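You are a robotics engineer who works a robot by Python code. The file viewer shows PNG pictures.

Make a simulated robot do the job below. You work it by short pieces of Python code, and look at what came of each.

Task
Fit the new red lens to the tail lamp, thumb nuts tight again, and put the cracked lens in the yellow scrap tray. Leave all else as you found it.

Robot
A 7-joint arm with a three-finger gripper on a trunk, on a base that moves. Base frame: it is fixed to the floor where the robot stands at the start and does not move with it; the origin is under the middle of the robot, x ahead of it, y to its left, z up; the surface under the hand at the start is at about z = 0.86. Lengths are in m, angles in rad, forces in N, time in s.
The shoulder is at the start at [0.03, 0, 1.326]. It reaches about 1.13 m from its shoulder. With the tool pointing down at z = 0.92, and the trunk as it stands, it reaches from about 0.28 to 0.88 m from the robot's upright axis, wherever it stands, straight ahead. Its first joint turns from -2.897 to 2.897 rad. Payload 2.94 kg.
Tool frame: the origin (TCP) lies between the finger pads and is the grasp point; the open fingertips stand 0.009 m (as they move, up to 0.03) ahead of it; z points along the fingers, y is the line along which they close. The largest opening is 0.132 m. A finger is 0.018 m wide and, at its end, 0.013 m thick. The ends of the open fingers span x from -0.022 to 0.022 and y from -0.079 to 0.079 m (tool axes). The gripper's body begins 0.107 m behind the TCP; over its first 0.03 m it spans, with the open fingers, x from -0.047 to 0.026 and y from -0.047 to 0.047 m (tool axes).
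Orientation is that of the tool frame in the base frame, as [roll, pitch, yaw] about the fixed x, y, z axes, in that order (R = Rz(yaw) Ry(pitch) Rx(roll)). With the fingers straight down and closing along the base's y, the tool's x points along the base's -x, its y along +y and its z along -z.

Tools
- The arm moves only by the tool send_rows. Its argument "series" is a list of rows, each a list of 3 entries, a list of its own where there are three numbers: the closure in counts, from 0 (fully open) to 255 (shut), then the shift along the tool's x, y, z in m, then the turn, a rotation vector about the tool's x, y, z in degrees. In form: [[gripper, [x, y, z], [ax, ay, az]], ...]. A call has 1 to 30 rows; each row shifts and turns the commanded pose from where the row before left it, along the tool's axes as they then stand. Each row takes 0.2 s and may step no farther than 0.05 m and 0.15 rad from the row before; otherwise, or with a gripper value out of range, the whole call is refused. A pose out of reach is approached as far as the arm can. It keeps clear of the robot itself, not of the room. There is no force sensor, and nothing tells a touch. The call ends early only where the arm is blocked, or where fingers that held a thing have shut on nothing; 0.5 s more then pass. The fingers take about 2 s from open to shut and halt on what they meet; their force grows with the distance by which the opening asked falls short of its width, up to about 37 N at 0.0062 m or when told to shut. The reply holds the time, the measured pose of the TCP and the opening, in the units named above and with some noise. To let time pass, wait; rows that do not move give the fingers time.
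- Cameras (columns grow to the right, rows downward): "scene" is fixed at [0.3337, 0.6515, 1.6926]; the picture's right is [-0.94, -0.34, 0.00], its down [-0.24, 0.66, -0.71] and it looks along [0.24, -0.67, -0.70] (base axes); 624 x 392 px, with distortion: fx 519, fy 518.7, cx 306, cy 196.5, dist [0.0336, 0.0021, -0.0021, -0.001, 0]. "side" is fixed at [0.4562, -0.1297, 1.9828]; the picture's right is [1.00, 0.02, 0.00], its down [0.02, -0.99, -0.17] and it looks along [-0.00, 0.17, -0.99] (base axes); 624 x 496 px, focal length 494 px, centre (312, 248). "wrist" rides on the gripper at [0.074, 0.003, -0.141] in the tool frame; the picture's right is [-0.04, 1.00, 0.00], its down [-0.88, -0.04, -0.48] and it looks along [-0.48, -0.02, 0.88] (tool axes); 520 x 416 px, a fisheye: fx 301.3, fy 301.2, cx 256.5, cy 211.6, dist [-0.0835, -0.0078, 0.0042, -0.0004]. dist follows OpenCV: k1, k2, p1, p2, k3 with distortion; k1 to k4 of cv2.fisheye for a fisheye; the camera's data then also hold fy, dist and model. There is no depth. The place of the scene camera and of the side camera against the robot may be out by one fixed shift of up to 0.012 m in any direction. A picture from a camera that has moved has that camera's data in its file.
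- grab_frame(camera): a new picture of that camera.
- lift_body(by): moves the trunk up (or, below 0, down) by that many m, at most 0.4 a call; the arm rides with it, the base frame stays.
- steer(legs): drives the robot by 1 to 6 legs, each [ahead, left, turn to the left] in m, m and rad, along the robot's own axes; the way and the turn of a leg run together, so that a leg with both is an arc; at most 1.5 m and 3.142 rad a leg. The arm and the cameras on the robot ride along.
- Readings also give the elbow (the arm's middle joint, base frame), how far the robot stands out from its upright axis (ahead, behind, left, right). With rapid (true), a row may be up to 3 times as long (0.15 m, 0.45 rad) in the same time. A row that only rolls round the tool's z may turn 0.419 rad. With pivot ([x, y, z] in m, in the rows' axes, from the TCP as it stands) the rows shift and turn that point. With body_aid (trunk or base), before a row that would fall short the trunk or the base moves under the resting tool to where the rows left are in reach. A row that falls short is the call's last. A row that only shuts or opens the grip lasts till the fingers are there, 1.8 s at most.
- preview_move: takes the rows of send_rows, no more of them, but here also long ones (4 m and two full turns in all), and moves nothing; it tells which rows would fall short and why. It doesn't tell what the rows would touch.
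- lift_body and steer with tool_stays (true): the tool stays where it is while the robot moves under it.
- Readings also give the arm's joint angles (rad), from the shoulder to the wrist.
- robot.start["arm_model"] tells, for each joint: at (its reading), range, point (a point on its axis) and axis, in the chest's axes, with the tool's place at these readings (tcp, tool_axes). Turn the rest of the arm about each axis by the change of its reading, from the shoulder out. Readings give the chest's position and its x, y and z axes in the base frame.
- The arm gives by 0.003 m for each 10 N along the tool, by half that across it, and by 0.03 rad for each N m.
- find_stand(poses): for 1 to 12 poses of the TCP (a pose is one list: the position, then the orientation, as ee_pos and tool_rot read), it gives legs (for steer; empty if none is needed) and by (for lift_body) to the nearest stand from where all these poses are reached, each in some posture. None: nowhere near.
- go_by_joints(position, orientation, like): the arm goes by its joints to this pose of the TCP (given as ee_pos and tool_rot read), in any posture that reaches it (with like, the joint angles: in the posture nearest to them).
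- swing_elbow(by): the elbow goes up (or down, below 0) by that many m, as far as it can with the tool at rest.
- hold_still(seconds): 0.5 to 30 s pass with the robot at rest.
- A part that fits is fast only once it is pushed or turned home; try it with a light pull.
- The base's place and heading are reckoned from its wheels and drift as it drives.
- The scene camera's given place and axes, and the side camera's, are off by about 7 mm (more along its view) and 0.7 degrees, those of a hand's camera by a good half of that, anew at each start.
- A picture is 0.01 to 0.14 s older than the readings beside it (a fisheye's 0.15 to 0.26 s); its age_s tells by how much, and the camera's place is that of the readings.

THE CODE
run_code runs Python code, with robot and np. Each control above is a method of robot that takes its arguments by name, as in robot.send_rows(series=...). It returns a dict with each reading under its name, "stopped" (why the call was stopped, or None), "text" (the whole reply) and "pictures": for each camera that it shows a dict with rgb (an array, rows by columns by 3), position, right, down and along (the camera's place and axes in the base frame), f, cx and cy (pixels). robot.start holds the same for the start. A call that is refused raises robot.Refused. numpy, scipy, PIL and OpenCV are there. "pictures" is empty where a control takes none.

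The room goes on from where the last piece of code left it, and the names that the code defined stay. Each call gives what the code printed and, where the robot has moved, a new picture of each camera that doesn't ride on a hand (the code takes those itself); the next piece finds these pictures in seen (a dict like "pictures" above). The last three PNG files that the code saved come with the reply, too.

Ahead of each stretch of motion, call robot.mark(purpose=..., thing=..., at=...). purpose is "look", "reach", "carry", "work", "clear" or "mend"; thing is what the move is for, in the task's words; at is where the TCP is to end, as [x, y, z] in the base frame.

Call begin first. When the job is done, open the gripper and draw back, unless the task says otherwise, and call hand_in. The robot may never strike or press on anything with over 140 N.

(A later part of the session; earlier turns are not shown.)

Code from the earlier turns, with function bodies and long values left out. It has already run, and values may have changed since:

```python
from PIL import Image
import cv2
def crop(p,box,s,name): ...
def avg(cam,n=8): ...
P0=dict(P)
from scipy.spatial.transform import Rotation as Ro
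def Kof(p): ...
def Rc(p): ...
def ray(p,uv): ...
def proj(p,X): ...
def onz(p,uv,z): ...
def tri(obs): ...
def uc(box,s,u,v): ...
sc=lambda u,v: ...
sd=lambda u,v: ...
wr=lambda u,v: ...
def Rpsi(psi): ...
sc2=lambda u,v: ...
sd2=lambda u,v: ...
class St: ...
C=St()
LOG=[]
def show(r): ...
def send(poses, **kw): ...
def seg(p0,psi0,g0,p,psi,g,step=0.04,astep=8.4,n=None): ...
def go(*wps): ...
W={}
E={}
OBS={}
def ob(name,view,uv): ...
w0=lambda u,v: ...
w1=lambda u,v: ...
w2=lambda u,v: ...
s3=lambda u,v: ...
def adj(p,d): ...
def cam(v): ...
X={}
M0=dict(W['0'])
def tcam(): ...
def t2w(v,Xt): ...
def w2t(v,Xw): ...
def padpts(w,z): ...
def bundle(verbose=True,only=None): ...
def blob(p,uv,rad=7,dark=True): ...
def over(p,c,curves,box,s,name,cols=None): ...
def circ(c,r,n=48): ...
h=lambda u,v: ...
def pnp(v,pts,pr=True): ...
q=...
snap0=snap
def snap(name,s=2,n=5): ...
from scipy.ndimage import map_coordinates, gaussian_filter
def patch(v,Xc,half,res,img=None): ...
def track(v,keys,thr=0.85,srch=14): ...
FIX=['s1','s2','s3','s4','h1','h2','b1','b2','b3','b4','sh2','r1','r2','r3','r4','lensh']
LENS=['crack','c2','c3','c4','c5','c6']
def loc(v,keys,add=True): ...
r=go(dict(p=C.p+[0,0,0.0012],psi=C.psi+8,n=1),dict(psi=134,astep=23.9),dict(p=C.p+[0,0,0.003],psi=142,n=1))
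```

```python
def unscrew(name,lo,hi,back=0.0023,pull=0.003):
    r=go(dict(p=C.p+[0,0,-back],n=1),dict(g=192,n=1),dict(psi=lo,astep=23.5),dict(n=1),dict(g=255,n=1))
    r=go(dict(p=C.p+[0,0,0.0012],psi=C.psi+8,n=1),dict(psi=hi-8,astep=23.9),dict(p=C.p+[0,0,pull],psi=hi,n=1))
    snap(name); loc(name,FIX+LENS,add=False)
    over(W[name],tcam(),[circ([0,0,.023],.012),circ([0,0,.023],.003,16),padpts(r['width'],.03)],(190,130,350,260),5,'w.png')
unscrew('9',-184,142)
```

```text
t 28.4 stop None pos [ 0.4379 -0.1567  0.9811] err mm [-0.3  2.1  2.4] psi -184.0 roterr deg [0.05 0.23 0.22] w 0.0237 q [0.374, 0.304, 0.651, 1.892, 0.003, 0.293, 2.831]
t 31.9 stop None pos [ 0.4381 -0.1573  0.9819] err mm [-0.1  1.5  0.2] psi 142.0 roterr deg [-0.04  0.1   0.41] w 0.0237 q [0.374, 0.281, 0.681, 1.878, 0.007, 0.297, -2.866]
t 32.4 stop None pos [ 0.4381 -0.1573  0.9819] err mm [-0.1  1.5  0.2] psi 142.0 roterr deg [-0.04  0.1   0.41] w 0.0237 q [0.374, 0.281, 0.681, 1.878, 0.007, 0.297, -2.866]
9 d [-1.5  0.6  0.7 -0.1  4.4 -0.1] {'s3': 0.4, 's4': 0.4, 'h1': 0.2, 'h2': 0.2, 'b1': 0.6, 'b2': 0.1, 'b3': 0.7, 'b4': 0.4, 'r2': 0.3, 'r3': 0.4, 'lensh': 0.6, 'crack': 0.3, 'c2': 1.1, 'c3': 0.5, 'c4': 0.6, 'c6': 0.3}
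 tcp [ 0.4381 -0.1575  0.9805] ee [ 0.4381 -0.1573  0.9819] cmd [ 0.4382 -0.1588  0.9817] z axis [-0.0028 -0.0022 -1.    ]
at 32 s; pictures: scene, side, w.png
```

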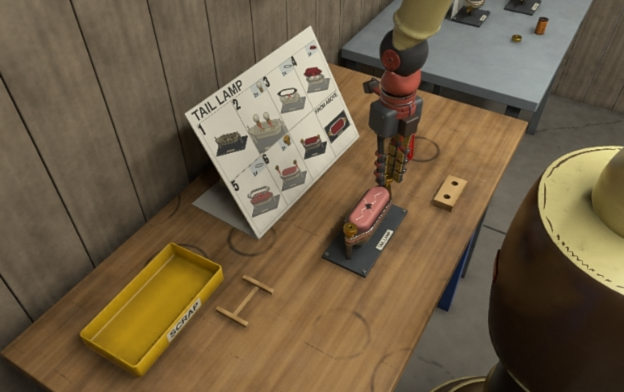

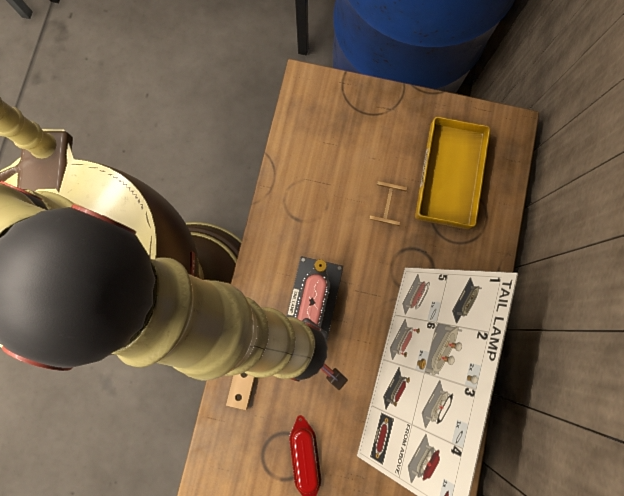

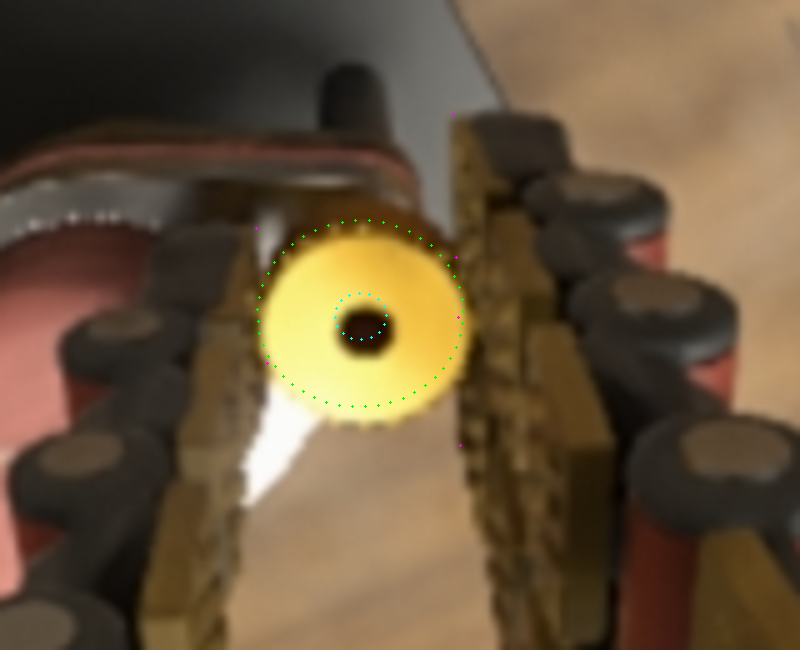

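```python
unscrew('10',-184,142,back=0.002)
```

```text
t 37.4 stop None pos [ 0.4369 -0.1568  0.9801] err mm [-1.3  2.   0.4] psi -184.0 roterr deg [ 0.17  0.28 -0.24] w 0.0237 q [0.375, 0.272, 0.7, 1.864, 0.01, 0.305, 2.829]
t 40.8 stop None pos [ 0.4372 -0.157   0.9816] err mm [-1.   1.8 -1.1] psi 142.0 roterr deg [ 0.23 -0.04  0.24] w 0.0237 q [0.375, 0.258, 0.714, 1.861, 0.019, 0.304, -2.878]
t 41.3 stop None pos [ 0.4372 -0.157   0.9816] err mm [-1.   1.8 -1.1] psi 142.0 roterr deg [ 0.23 -0.04  0.24] w 0.0237 q [0.375, 0.258, 0.716, 1.861, 0.017, 0.304, -2.876]
10 d [-1.8 -0.1 -0.6 -0.2  2.9 -0.2] {'s3': 0.4, 's4': 0.4, 'h1': 0.3, 'h2': 0.2, 'b1': 0.7, 'b2': 0.1, 'b3': 0.6, 'b4': 0.3, 'r2': 0.1, 'lensh': 0.6, 'crack': 0.4, 'c2': 0.9, 'c3': 0.5, 'c4': 0.8, 'c6': 0.2}
 tcp [ 0.4367 -0.1567  0.9808] ee [ 0.4372 -0.157   0.9816] cmd [ 0.4382 -0.1588  0.9827] z axis [-0.0002  0.0004 -1.    ]
at 41 s; pictures: scene, side, w.png
```

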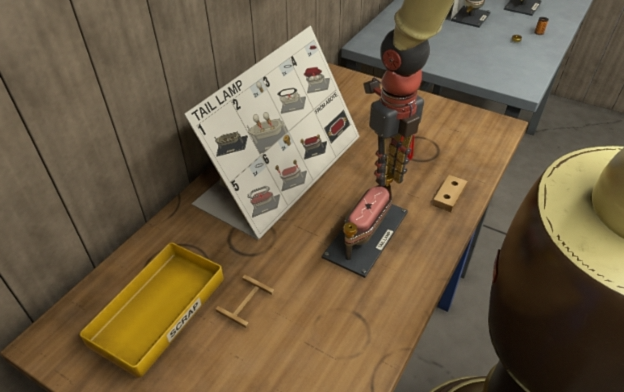

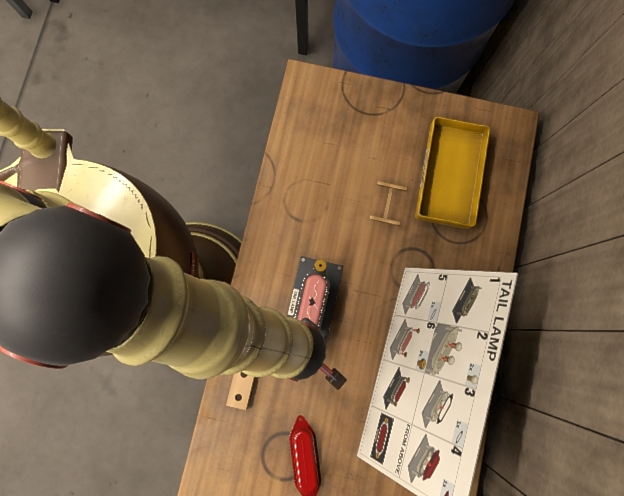

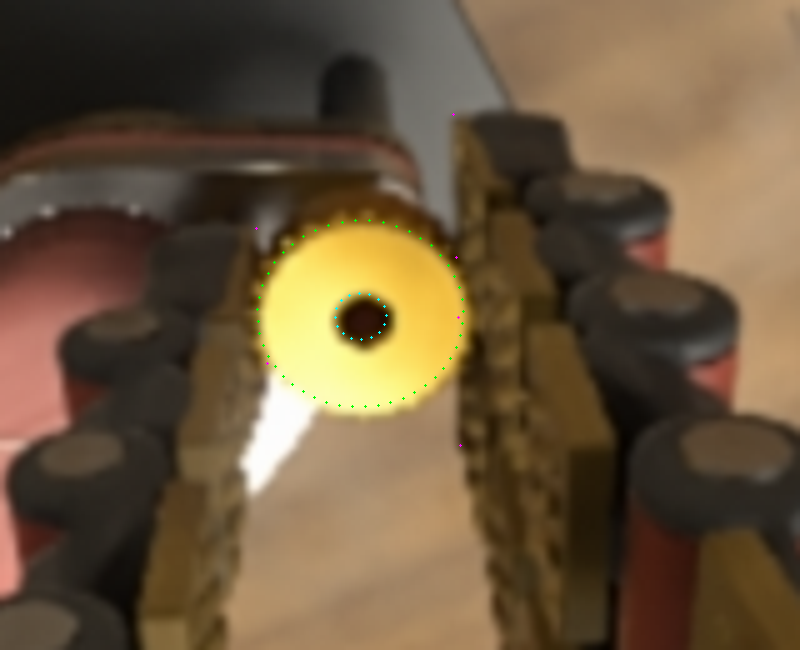

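```python
def nuth(v,k='nutA'):
    uv=blob(W[v],(262.5,195),10); c=cam(v); d=ray(c,uv)
    s=np.dot(X[k][:2]-c['position'][:2],d[:2])/np.dot(d[:2],d[:2]); x=c['position']+s*d
    print(v,uv,'nut rel',np.round((x-X[k])*1e3,2),'in tool',np.round(w2t(v,x)*1e3,1))
for v in ['4','6','7','8','9','10']: nuth(v)
ims=[np.array(Image.fromarray(W[v]['rgb']).crop((215,135,305,225)).resize((540,540),Image.BICUBIC)) for v in ['7','8','9','10']]
Image.fromarray(np.vstack([np.hstack(ims[:2]),np.hstack(ims[2:])])).save('a.png')
E['10']={'scene':avg('scene',8)}
ims=[np.array(Image.fromarray(q['rgb']).crop((365,160,410,205)).resize((630,630),Image.BICUBIC)) for q in [P0['scene'],E['10']['scene']]]
Image.fromarray(np.hstack(ims)).save('b.png')
print(LOG[-1][3]['text'])
```

```text
4 [262.5613 195.8968] nut rel [-0.01 -0.13  0.21] in tool [-1.   0.4 20.9]
6 [262.5365 195.9364] nut rel [0.58 0.55 1.32] in tool [-0.9  0.4 20.5]
7 [262.6488 195.8923] nut rel [0.01 0.01 1.31] in tool [-0.9  0.5 20.7]
8 [262.7378 194.7396] nut rel [-0.01 -0.01  1.94] in tool [-0.1  0.6 20.4]
9 [262.8614 195.7965] nut rel [-0.   -0.01  2.5 ] in tool [-0.4  0.6 19.8]
10 [262.5814 193.8057] nut rel [-0.03 -0.04  3.54] in tool [ 1.2  0.5 19.1]
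t: 40.8
ee_pos: [0.4372, -0.157, 0.9816]
tool_rot: [-3.138, 0.002, -0.659]
width: 0.0237
joint angles: [0.375, 0.258, 0.714, 1.861, 0.019, 0.304, -2.878]
elbow: [0.276, -0.0969, 1.6334]
joints allow a turn about the tool's z of: [5.76, -0.175]
trunk travel left (down, up): [-0.389, 0.151]
robot x, y, heading: [-0.0025, -0.0016, 0.004]
stands out: [0.517, 0.27, 0.272, 0.27]
chest position: [0.0066, -0.0002, 1.3236]
chest axes: [[1.0, -0.0001, -0.0051], [0.0001, 1.0, -0.0003], [0.0051, 0.0002, 1.0]]
at 41 s; pictures: a.png, b.png
```

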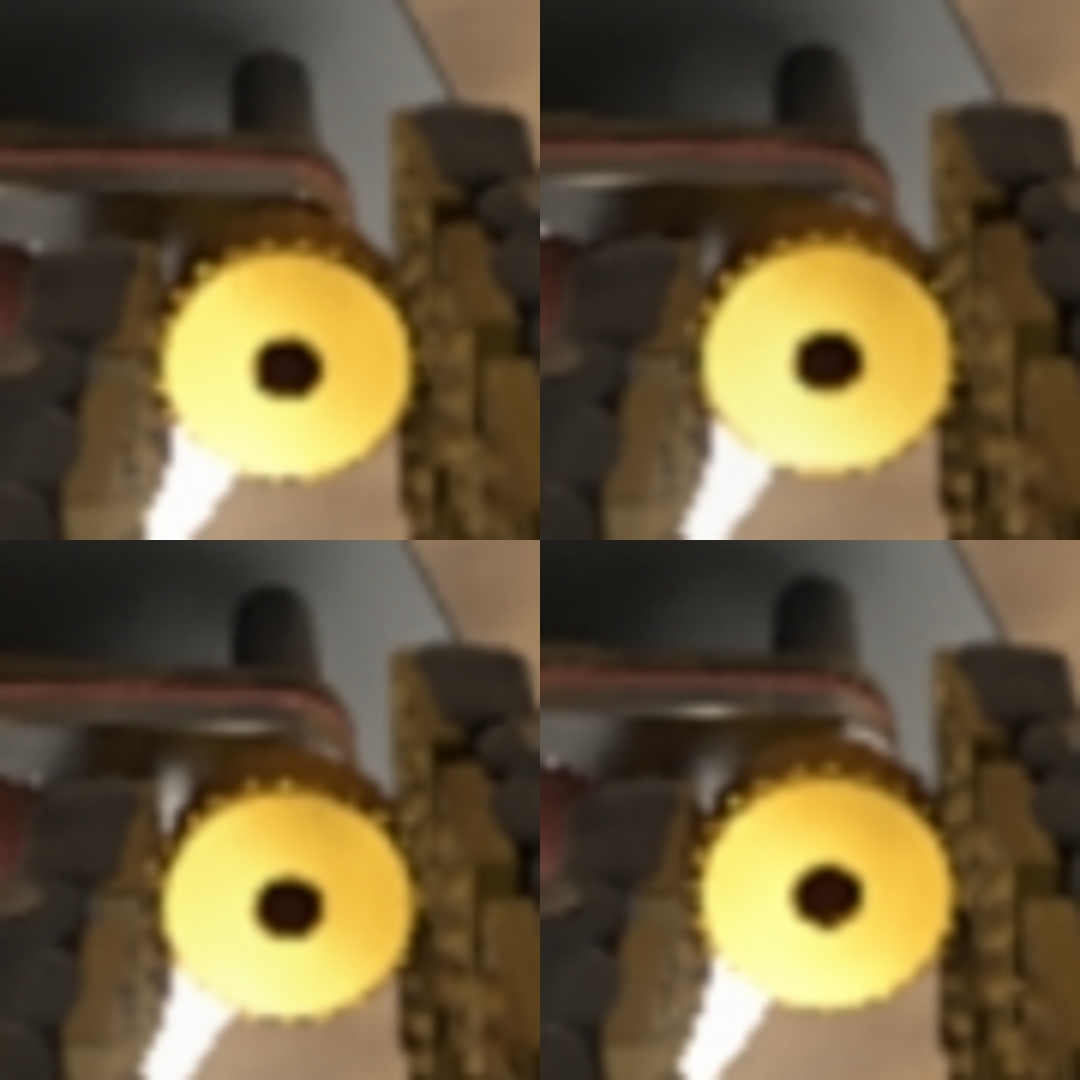

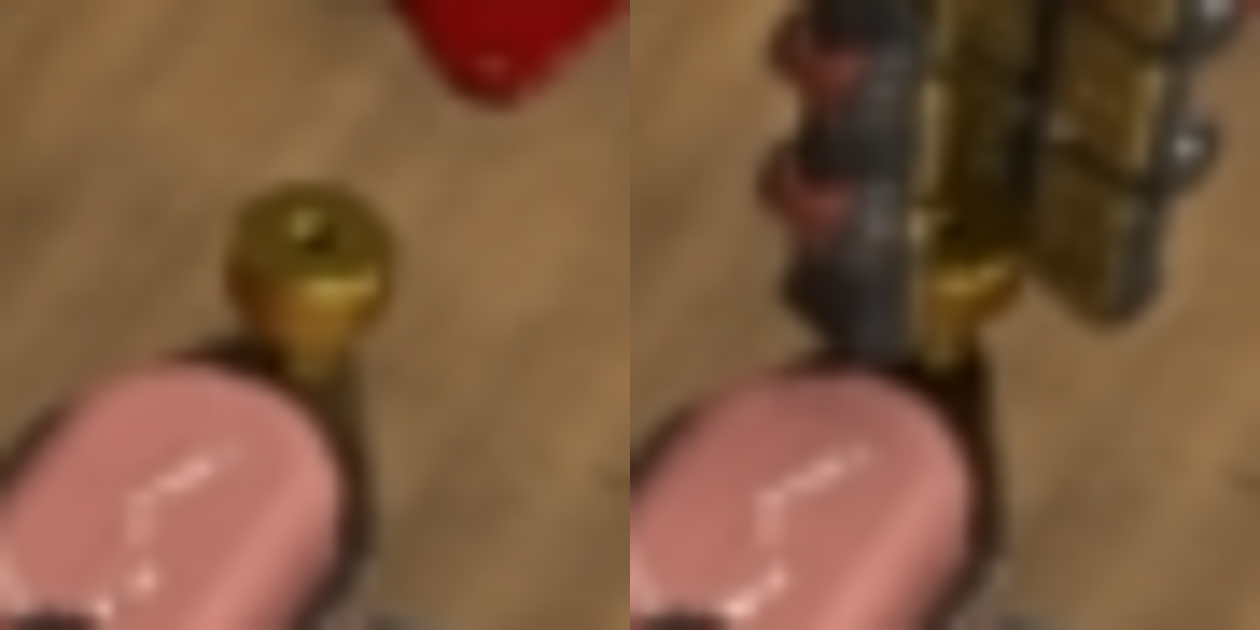

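```python
r=go(dict(p=C.p+[0,0,0.003],n=2))
snap('11'); loc('11',FIX+LENS,add=False); nuth('11')
```

```text
t 41.9 stop None pos [ 0.4372 -0.157   0.9816] err mm [-1.   1.8 -4.1] psi 142.0 roterr deg [ 0.19 -0.    0.24] w 0.0237 q [0.375, 0.258, 0.714, 1.861, 0.017, 0.305, -2.876]
t 42.4 stop None pos [ 0.4372 -0.157   0.9816] err mm [-1.   1.8 -4.1] psi 142.0 roterr deg [ 0.23 -0.04  0.24] w 0.0237 q [0.375, 0.257, 0.716, 1.862, 0.019, 0.304, -2.876]
11 d [-1.9 -0.1 -0.5 -0.1  3.1 -0.1] {'s3': 0.5, 's4': 0.4, 'h1': 0.3, 'h2': 0.2, 'b1': 0.7, 'b2': 0.1, 'b3': 0.6, 'b4': 0.3, 'r2': 0.1, 'lensh': 0.6, 'crack': 0.4, 'c2': 1.0, 'c3': 0.5, 'c4': 0.8, 'c6': 0.2}
 tcp [ 0.4368 -0.1567  0.9808] ee [ 0.4372 -0.157   0.9816] cmd [ 0.4382 -0.1588  0.9857] z axis [-0.001   0.0007 -1.    ]
11 [262.589  193.8209] nut rel [-0.01 -0.02  3.51] in tool [ 1.2  0.5 19.1]
at 42 s; pictures: scene, side, w.png
```

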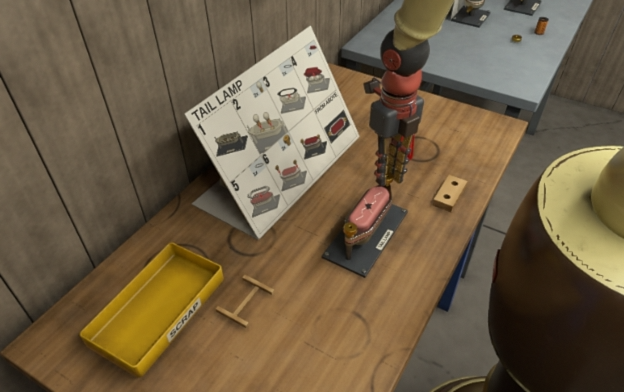

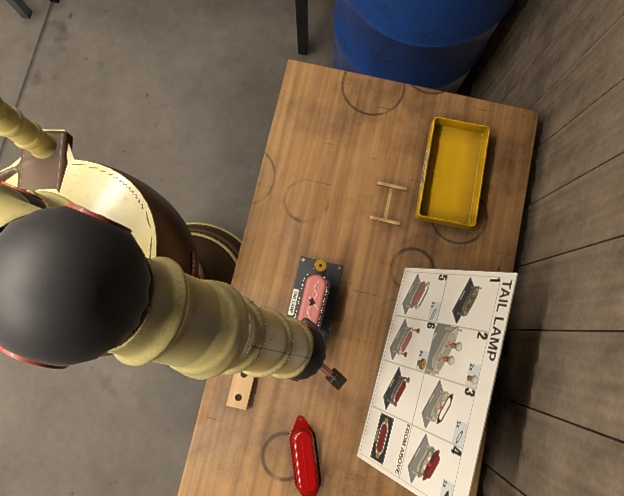

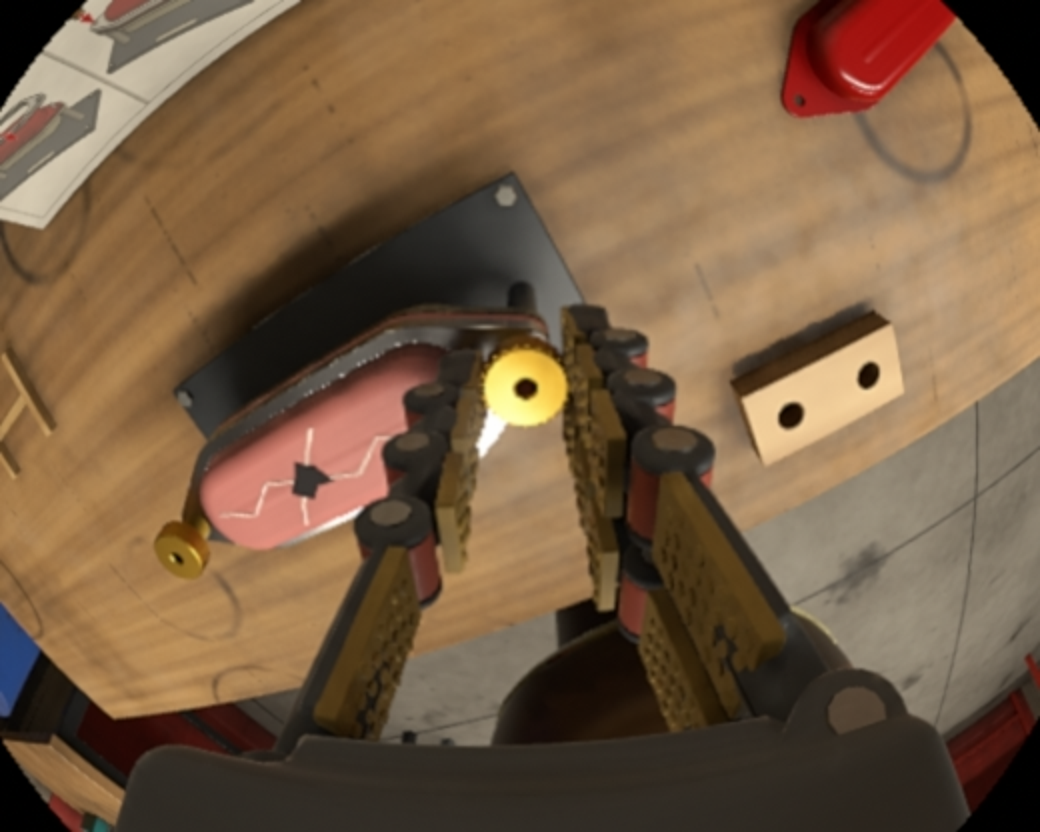

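```python
def sync(): C.p=np.array(C.r['ee_pos'],float)
def unscrew(name,lo,hi,tgt,k='nutA',pull=0.004,keys=None):
    sync()
    go(dict(g=192,n=1),dict(psi=lo+8,astep=23.5)); sync()
    t=np.array(tgt)
    go(dict(p=t,psi=lo,n=1),dict(g=255,n=1))
    r=go(dict(p=t+[0,0,0.0012],psi=lo+8,n=1),dict(psi=hi-8,astep=23.9),dict(p=t+[0,0,pull],psi=hi,n=1))
    snap(name); loc(name,keys or FIX+LENS,add=False); nuth(name,k)
    over(W[name],tcam(),[circ([0,0,.021],.012),circ([0,0,.021],.003,16),padpts(r['width'],.03)],(190,130,350,260),5,'w.png')
unscrew('12',-184,142,[0.4377,-0.1571,0.9828])
```

```text
t 46.5 stop None pos [ 0.4365 -0.1585  0.9855] err mm [-0.7 -1.5  3.9] psi -176.0 roterr deg [ 0.3   0.31 -0.28] w 0.0327 q [0.375, 0.246, 0.719, 1.85, 0.009, 0.33, 2.691]
t 47.8 stop None pos [ 0.4384 -0.1581  0.9847] err mm [ 0.7 -1.   1.9] psi -184.0 roterr deg [ 0.31 -0.19  0.16] w 0.0238 q [0.377, 0.248, 0.724, 1.85, 0.026, 0.316, 2.806]
t 51.2 stop None pos [ 0.4373 -0.1584  0.9877] err mm [-0.4 -1.3  0.9] psi 142.0 roterr deg [-0.08  0.14  0.13] w 0.0238 q [0.372, 0.241, 0.723, 1.848, -0.007, 0.328, -2.845]
t 51.7 stop None pos [ 0.4375 -0.1583  0.9879] err mm [-0.2 -1.2  1.1] psi 142.0 roterr deg [-0.08  0.14  0.01] w 0.0238 q [0.37, 0.241, 0.723, 1.85, -0.009, 0.328, -2.841]
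12 d [-1.3 -0.2  1.3  0.   5.9 -1.9] {'s3': 0.6, 's4': 0.4, 'h1': 0.3, 'h2': 0.2, 'b1': 0.6, 'b2': 0.1, 'b3': 0.6, 'b4': 0.2, 'r2': 0.3, 'r3': 0.1, 'lensh': 0.7, 'crack': 0.3, 'c2': 0.8, 'c3': 0.5, 'c4': 0.9, 'c6': 0.2}
 tcp [ 0.438  -0.1584  0.9876] ee [ 0.4375 -0.1583  0.9879] cmd [ 0.4377 -0.1571  0.9868] z axis [-0.0055 -0.0055 -1.    ]
12 [262.5365 193.9146] nut rel [-0.45 -0.61  6.03] in tool [-0.9  0.5 23.4]
at 52 s; pictures: scene, side, w.png
```

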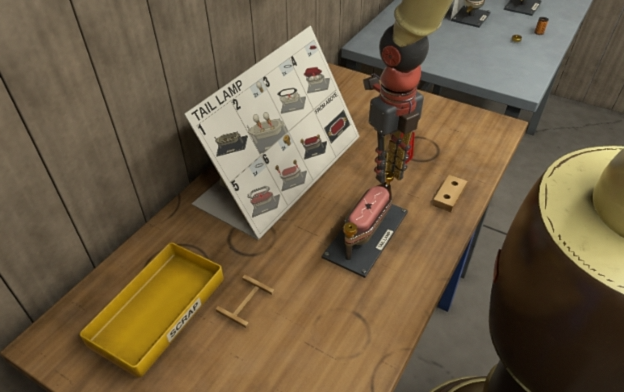

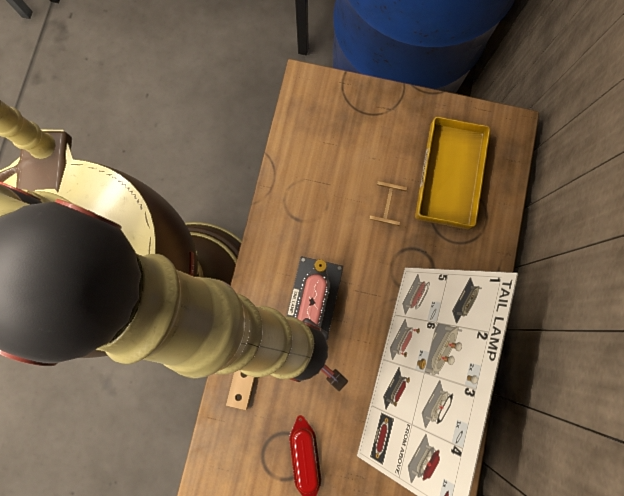

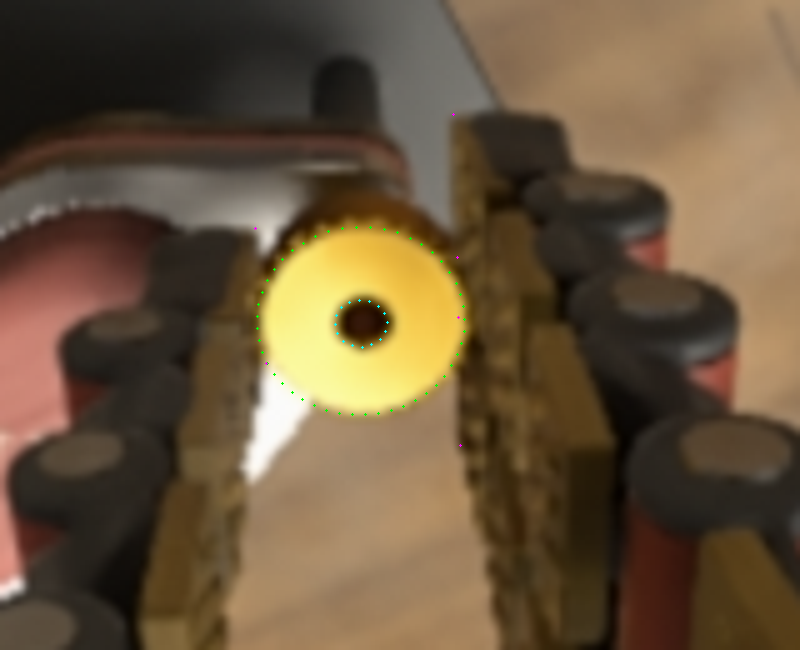

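```python
n=X['nutB']
over(W['5'],cam('5'),[circ(n,.0123),circ(n-[0,0,.010],.0123),circ(n-[0,0,.024],.006,24)],(440,150,500,205),14,'a.png')
robot.mark(purpose='carry',thing='near thumb nut',at=[0.300,-0.274,0.911])
sync()
r=go(dict(p=C.p+[0,0,0.012],psi=134,n=2),dict(p=[0.42,-0.18,1.005],psi=108),dict(p=[0.315,-0.262,0.965],psi=14),dict(p=[0.300,-0.274,0.938],psi=-12))
snap('13'); loc('13',FIX+LENS)
print(w2t('13',X['h2']),blob(W['13'],(262.5,195),10))
crop(avg('scene'),(365,130,485,220),9,'b.png')
```

```text
t 53.0 stop stopped in row 5: the held thing left the tool; the commanded pose is now the measured one pos [ 0.4249 -0.1735  1.0046] err mm [124.9 100.5  66.6] psi -12.0 roterr deg [ -0.29  -0.37 128.29] w 0.0 q [0.419, 0.197, 0.714, 1.881, 0.017, 0.344, -2.464]
t: 53.0
ee_pos: [0.4249, -0.1735, 1.0046]
tool_rot: [-3.135, 0.0, -1.112]
width: 0.0
joint angles: [0.419, 0.197, 0.714, 1.881, 0.017, 0.344, -2.464]
elbow: [0.2544, -0.0998, 1.6513]
joints allow a turn about the tool's z of: [5.411, -0.524]
trunk travel left (down, up): [-0.389, 0.151]
robot x, y, heading: [-0.0025, -0.0016, 0.004]
stands out: [0.487, 0.27, 0.27, 0.27]
chest position: [0.0045, -0.0009, 1.3237]
chest axes: [[1.0, 0.0001, -0.0036], [-0.0001, 1.0, 0.0007], [0.0036, -0.0007, 1.0]]
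stopped in row 5: the held thing left the tool; the commanded pose is now the measured one
Traceback (most recent call last):
  File "code27", line 6, in <module>
    r=go(dict(p=C.p+[0,0,0.012],psi=134,n=2),dict(p=[0.42,-0.18,1.005],psi=108),dict(p=[0.315,-0.262,0.965],psi=14),dict(p=[0.300,-0.274,0.938],psi=-12))
  File "code6", line 33, in go
    return send(poses)
  File "code6", line 21, in send
    if r['stopped']: print(r['text']); raise RuntimeError('stopped')
                                       ^^^^^^^^^^^^^^^^^^^^^^^^^^^^^
RuntimeError: stopped
at 53 s; pictures: scene, side, a.png
```

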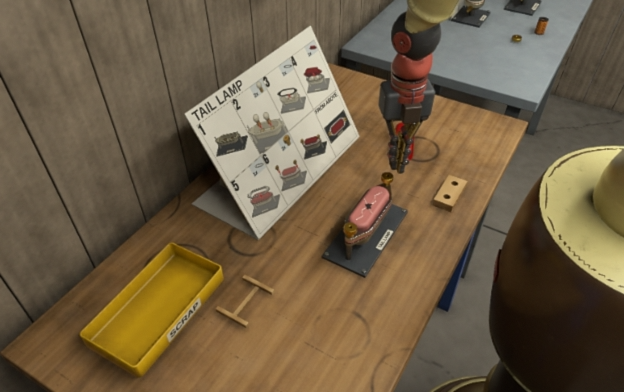

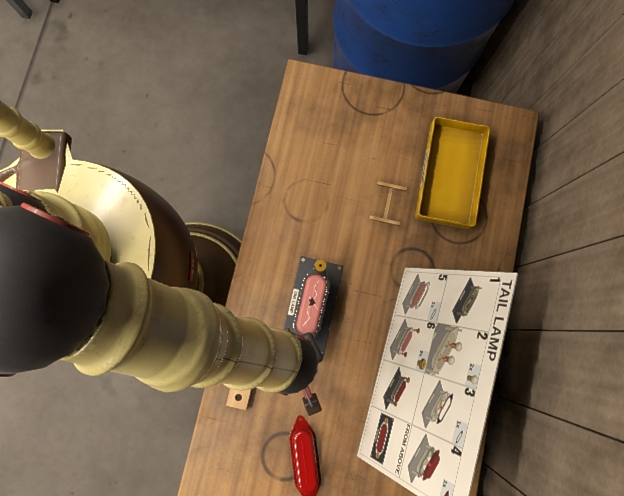

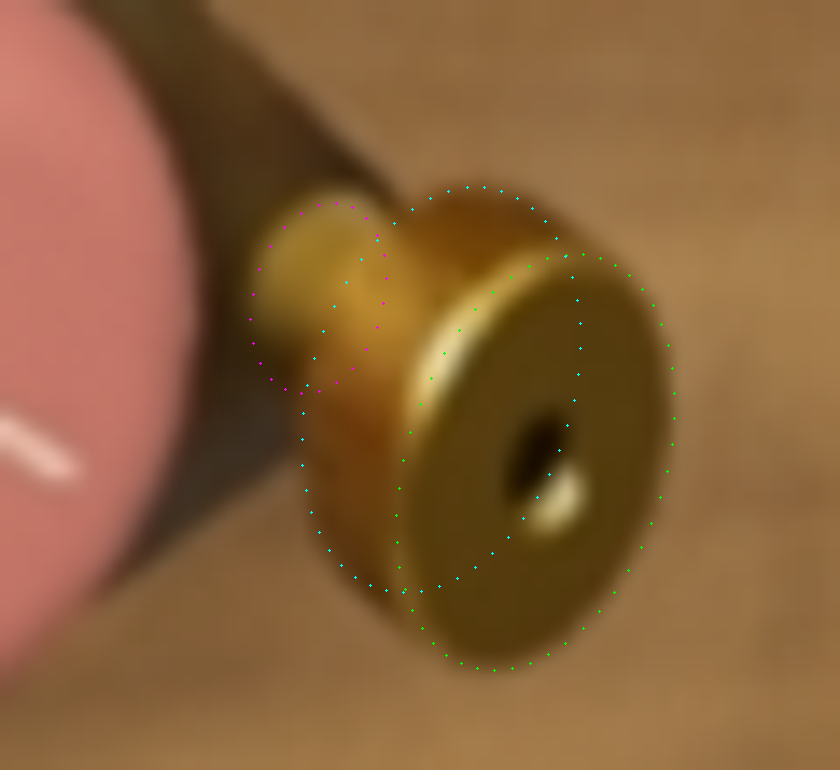

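```python
sync(); C.psi=180+np.degrees(C.r['tool_rot'][2]); print(C.psi)
snap('13'); loc('13',FIX+LENS)
u=proj(cam('13'),X['nutA']+[0,0,.004]); print(u)
def nuth(v,k='nutA',uv0=(262.5,195),rad=10):
    uv=blob(W[v],uv0,rad); c=cam(v); d=ray(c,uv)
    s=np.dot(X[k][:2]-c['position'][:2],d[:2])/np.dot(d[:2],d[:2]); x=c['position']+s*d
    print(v,uv,'nut rel',np.round((x-X[k])*1e3,2),'in tool',np.round(w2t(v,x)*1e3,1))
nuth('13',uv0=u,rad=8)
n=X['nutA']+[0,0,.0042]
over(W['13'],cam('13'),[circ(n,.0123),circ(n-[0,0,.010],.0123)],(int(u[0])-45,int(u[1])-45,int(u[0])+45,int(u[1])+35),10,'a.png')
E['13']={'scene':avg('scene',8)}
ims=[np.array(Image.fromarray(q['rgb']).crop((365,160,410,205)).resize((630,630),Image.BICUBIC)) for q in [P0['scene'],E['13']['scene']]]
Image.fromarray(np.hstack(ims)).save('b.png')
```

```text
116.28709318145245
t 53.5 stop None pos [ 0.4244 -0.1734  1.005 ] err mm [-0.5  0.1  0.4] psi 116.3 roterr deg [ 0.12 -0.24  0.  ] w 0.0 q [0.419, 0.197, 0.712, 1.881, 0.016, 0.346, -2.463]
13 d [-1.3 -1.2  1.3  1.8  4.3 -3.1] {'s3': 0.3, 's4': 2.1, 'h1': 0.1, 'h2': 0.1, 'b1': 0.4, 'b2': 0.3, 'b3': 0.4, 'b4': 0.2, 'r1': 0.4, 'r2': 0.4, 'crack': 0.4, 'c2': 0.9, 'c3': 0.2, 'c5': 0.2, 'c6': 0.3}
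 tcp [ 0.4246 -0.1733  1.0047] ee [ 0.4244 -0.1734  1.005 ] cmd [ 0.4249 -0.1735  1.0046] z axis [ 0.0025  0.0006 -1.    ]
[233.9907 192.9883]
13 [233.7291 198.7849] nut rel [-0.41 -0.1  12.53] in tool [ -8.3 -17.8  34. ]
at 54 s; pictures: scene, side, w.png, a.png, b.png
```

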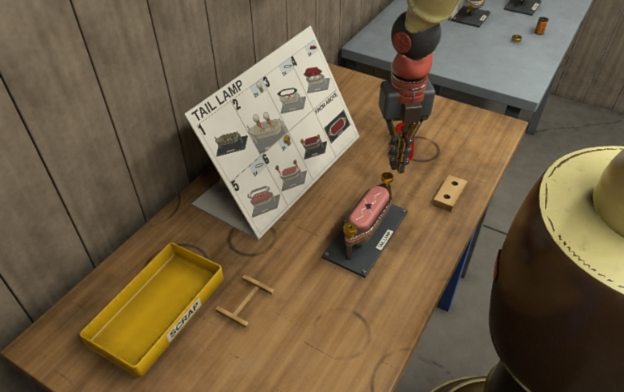

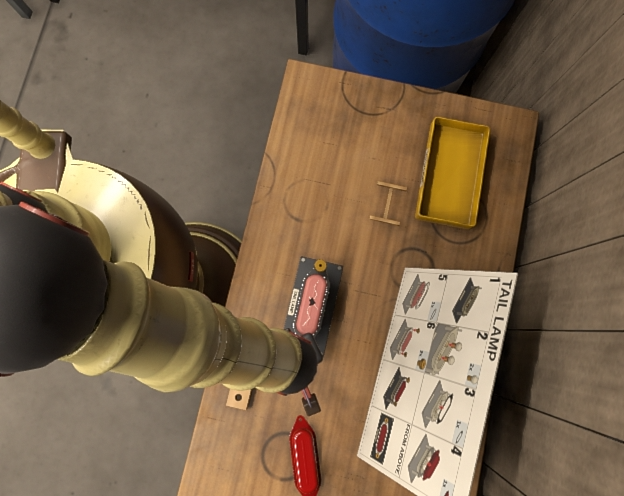

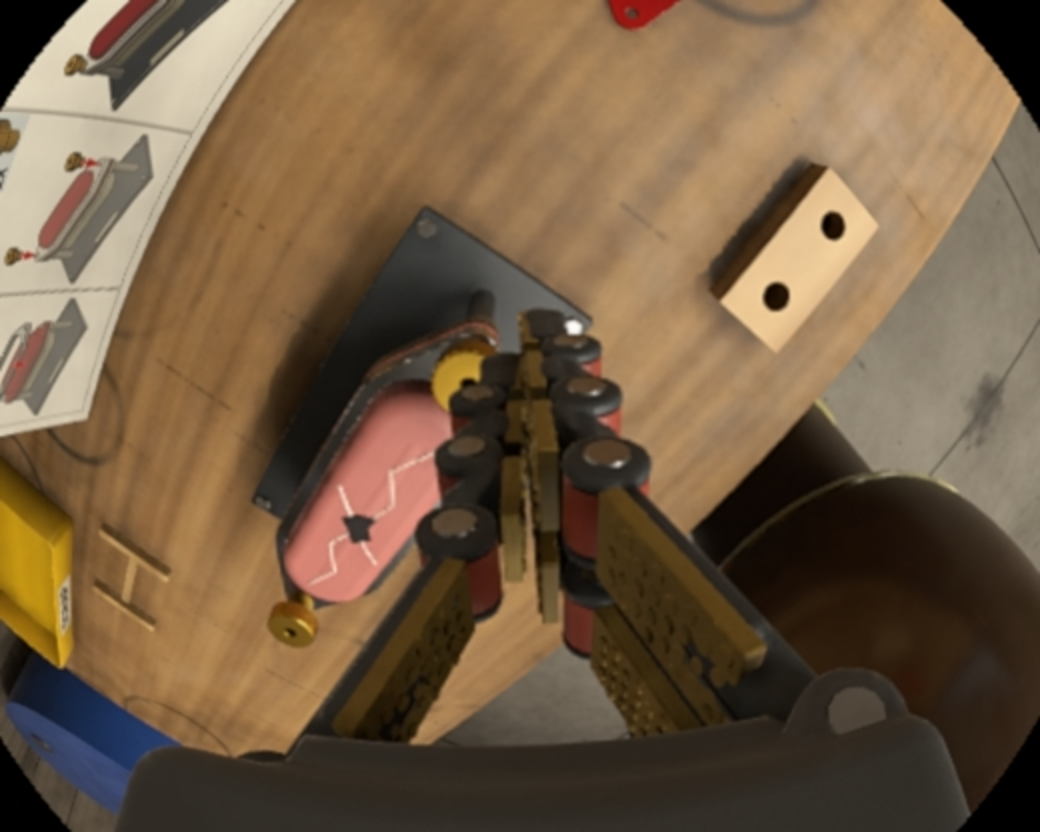

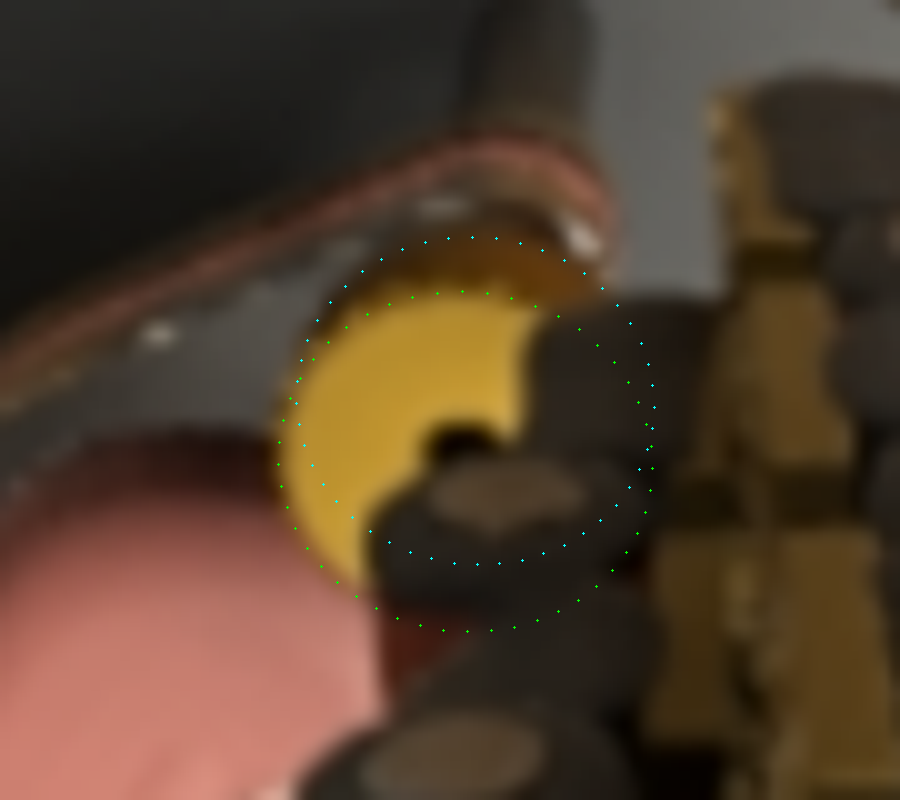

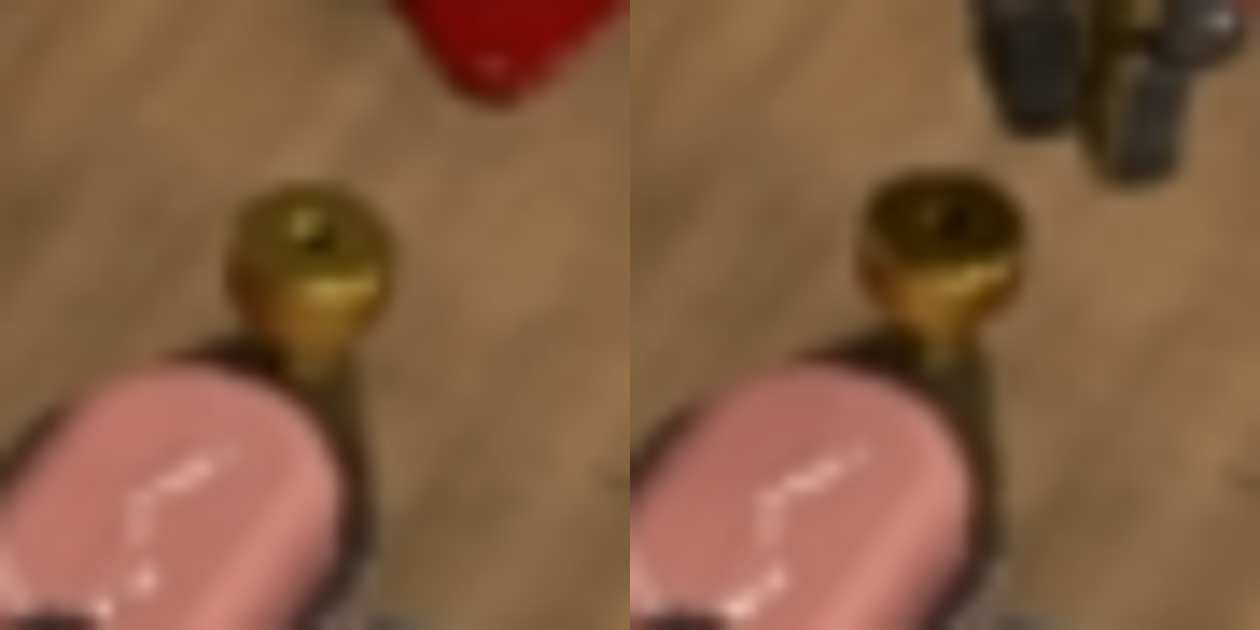

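```python
robot.mark(purpose='mend',thing='near thumb nut',at=[0.4375,-0.157,0.982])
go(dict(p=[0.4375,-0.157,1.000],psi=66,g=190),dict(psi=-24,astep=23.5),dict(p=[0.4375,-0.157,0.9825],psi=-40,n=3))
snap('14'); loc('14',FIX+LENS); nuth('14')
```

```text
t 56.7 stop None pos [ 0.4363 -0.1549  0.9826] err mm [-1.2  2.1  0.1] psi -40.0 roterr deg [ 0.3  -0.32  0.09] w 0.0335 q [0.374, 0.25, 0.728, 1.852, 0.024, 0.304, 0.3]
t 57.2 stop None pos [ 0.437  -0.156   0.9816] err mm [-0.5  1.  -0.9] psi -40.0 roterr deg [ 0.3  -0.32  0.09] w 0.0335 q [0.374, 0.251, 0.728, 1.852, 0.024, 0.305, 0.302]
14 d [-0.4  0.2  0.6 -0.9  1.1 -4.5] {'s1': 0.3, 's2': 0.7, 'h1': 0.1, 'h2': 0.1, 'b1': 0.3, 'b2': 0.3, 'b3': 0.3, 'b4': 0.1, 'r2': 0.1, 'lensh': 0.3, 'crack': 0.6, 'c2': 0.7, 'c3': 3.5, 'c4': 0.4, 'c5': 0.5, 'c6': 0.7}
 tcp [ 0.4369 -0.1568  0.9814] ee [ 0.437  -0.156   0.9816] cmd [ 0.4375 -0.157   0.9825] z axis [ 0.0051  0.0029 -1.    ]
14 [260.3922 196.1674] nut rel [-0.14 -0.17  2.57] in tool [-1.  -0.8 20.6]
at 57 s; pictures: scene, side, w.png
```

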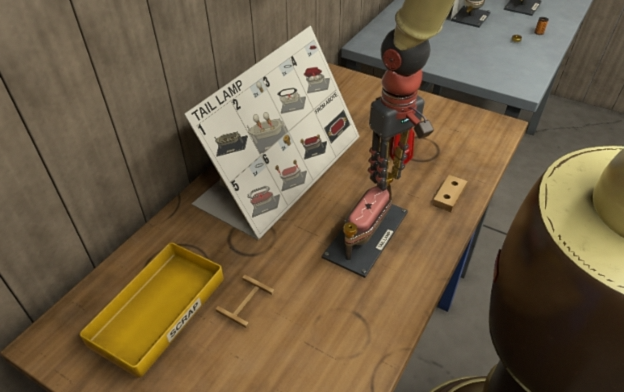

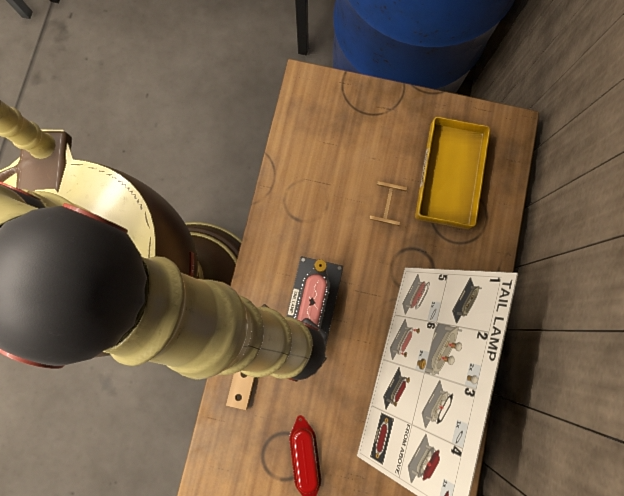

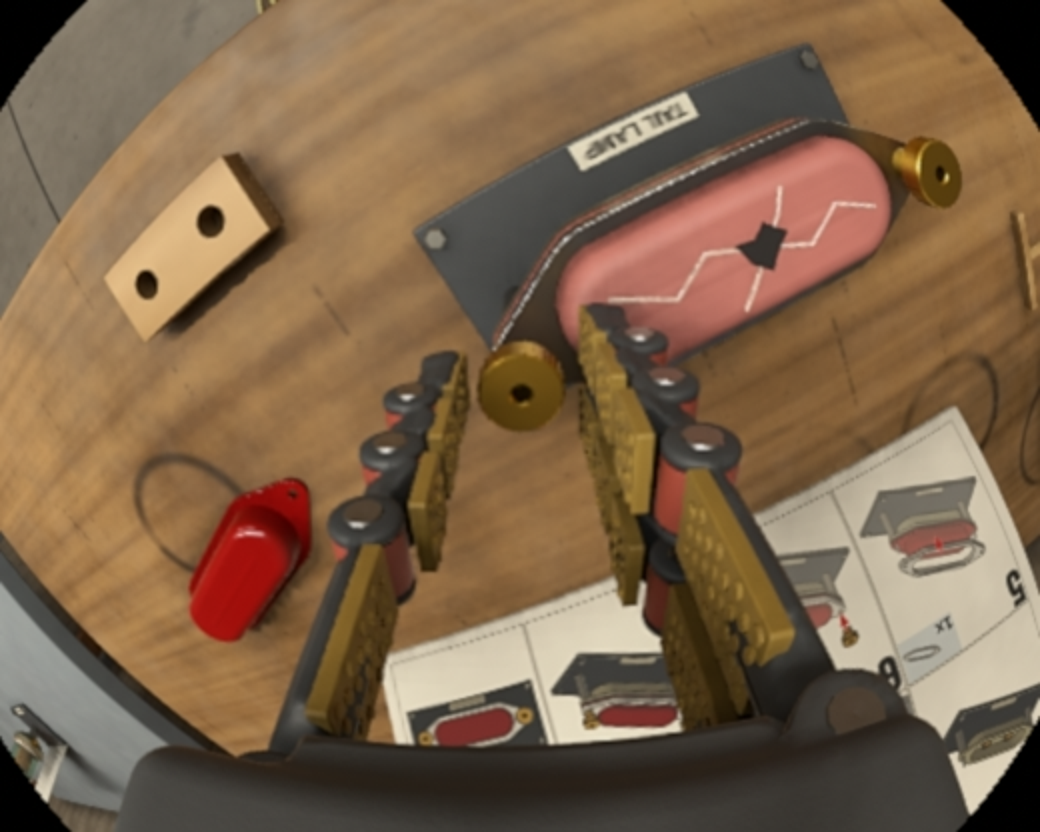

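```python
robot.mark(purpose='work',thing='near thumb nut',at=[0.4375,-0.158,0.987])
t=C.p+Rpsi(C.psi).apply([-0.0007,-0.0012,0])
go(dict(p=t,n=1),dict(g=255,n=1))
go(dict(p=t+[0,0,0.001],psi=-32,n=1),dict(psi=110,astep=23.9),dict(p=t+[0,0,0.005],psi=126,n=2))
snap('15'); loc('15',FIX+LENS,add=False); nuth('15')
crop(avg('scene'),(365,160,410,205),14,'b.png')
```

```text
t 58.5 stop None pos [ 0.4375 -0.1577  0.9815] err mm [ 0.2  0.7 -1. ] psi -40.0 roterr deg [ 0.25 -0.21  0.03] w 0.024 q [0.377, 0.253, 0.726, 1.848, 0.023, 0.309, 0.302]
t 61.0 stop None pos [ 0.4372 -0.1572  0.9871] err mm [-0.1  1.2 -0.4] psi 126.0 roterr deg [0.32 0.05 0.08] w 0.024 q [0.374, 0.229, 0.745, 1.834, 0.016, 0.333, -2.588]
t 61.5 stop None pos [ 0.4369 -0.1571  0.9869] err mm [-0.4  1.3 -0.6] psi 126.0 roterr deg [ 0.32  0.05 -0.03] w 0.024 q [0.374, 0.229, 0.745, 1.834, 0.016, 0.332, -2.588]
15 d [-1.6 -1.  -0.1  1.1  6.2 -3. ] {'s3': 0.5, 's4': 0.7, 'h1': 0.3, 'h2': 0.2, 'b1': 0.6, 'b2': 0.0, 'b3': 0.6, 'b4': 0.3, 'r1': 0.1, 'r2': 0.3, 'r3': 0.1, 'r4': 0.4, 'lensh': 0.5, 'c2': 0.9, 'c3': 0.3, 'c6': 0.4}
 tcp [ 0.4385 -0.1573  0.9872] ee [ 0.4369 -0.1571  0.9869] cmd [ 0.4373 -0.1584  0.9875] z axis [-0.003   0.0011 -1.    ]
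15 [262.5893 193.356 ] nut rel [0.49 0.37 6.24] in tool [-0.2  0.5 22.7]
at 61 s; pictures: scene, side, w.png, b.png
```

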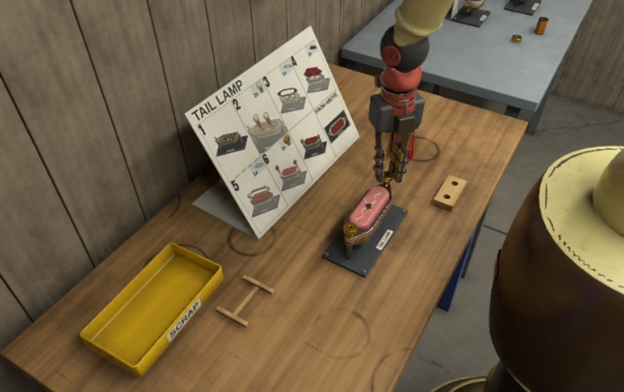

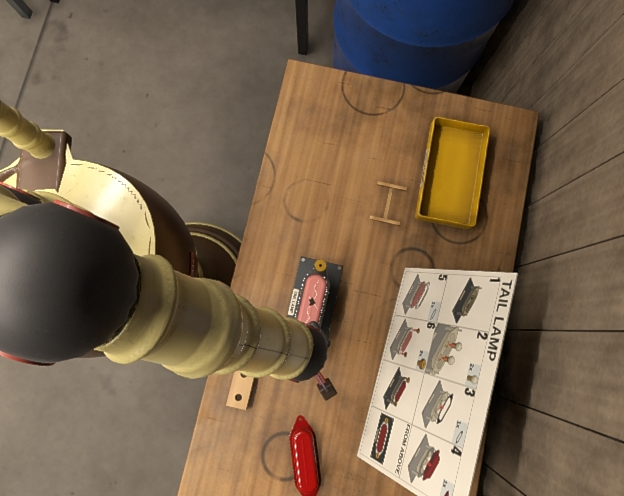

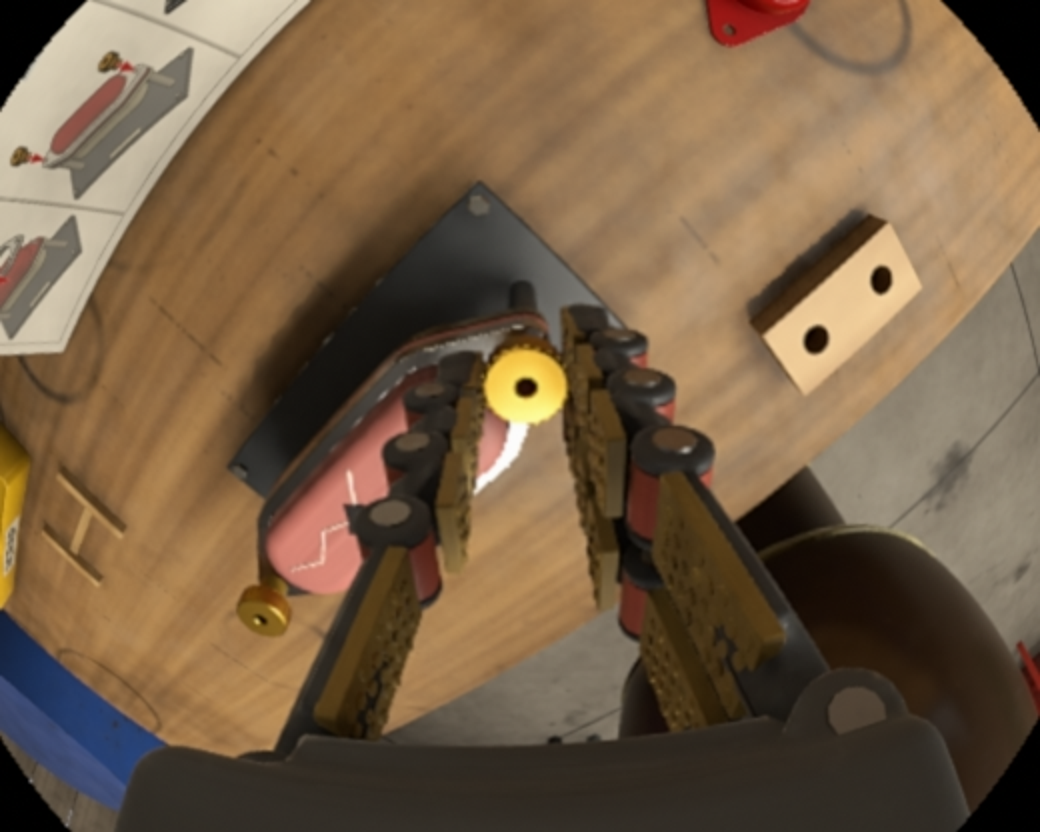

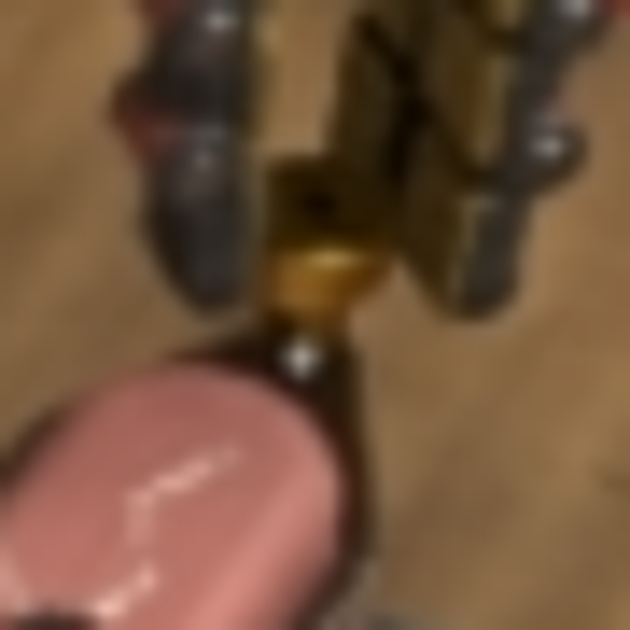

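```python
robot.mark(purpose='carry',thing='near thumb nut',at=[0.300,-0.274,0.910])
z0=C.r['ee_pos'][2]
go(dict(p=C.p+[0,0,0.008],n=3))
snap('16'); u=blob(W['16'],(262.5,194),10); print(u,C.r['ee_pos'][2]-z0)
if abs(u[1]-193.36)<0.7 and C.r['ee_pos'][2]-z0>0.006:
    sync()
    r=go(dict(p=[0.42,-0.18,1.003],psi=104),dict(p=[0.315,-0.262,0.965],psi=14),dict(p=[0.300,-0.274,0.936],psi=-12))
    snap('17'); loc('17',FIX+LENS)
    print(w2t('17',X['h2']),blob(W['17'],(262.5,195),10))
crop(avg('scene'),(365,130,485,220),9,'b.png')
```

```text
t 62.5 stop None pos [ 0.4389 -0.159   0.9965] err mm [ 1.6 -0.6  1. ] psi 126.0 roterr deg [ 0.37  0.08 -0.03] w 0.024 q [0.375, 0.213, 0.735, 1.841, 0.014, 0.351, -2.588]
t 63.0 stop None pos [ 0.4385 -0.1589  0.997 ] err mm [ 1.2 -0.5  1.5] psi 126.0 roterr deg [ 0.37  0.08 -0.03] w 0.024 q [0.375, 0.211, 0.735, 1.843, 0.016, 0.351, -2.588]
[262.6166 193.2846] 0.010099999999999998
t 67.2 stop None pos [ 0.2988 -0.2732  0.9345] err mm [-1.2  0.8 -1.5] psi -12.0 roterr deg [-0.01  0.12 -0.01] w 0.024 q [0.794, 0.265, 0.833, 1.897, 0.002, 0.145, -0.585]
t 67.7 stop None pos [ 0.2983 -0.2732  0.9348] err mm [-1.7  0.8 -1.2] psi -12.0 roterr deg [ 0.24 -0.4  -0.01] w 0.024 q [0.799, 0.262, 0.834, 1.897, 0.056, 0.143, -0.646]
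17 d [-0.   0.   0.6  0.5 -3.7 -3.6] {'b2': 0.8, 'b3': 0.6, 'b4': 0.4, 'sh2': 0.6, 'crack': 0.9, 'c3': 0.9}
 tcp [ 0.2987 -0.2725  0.9339] ee [ 0.2983 -0.2732  0.9348] cmd [ 0.3   -0.274  0.936] z axis [ 0.0049 -0.0014 -1.    ]
[-0.0012 -0.0015  0.056 ] [262.1402 192.7561]
at 68 s; pictures: scene, side, w.png, b.png
```

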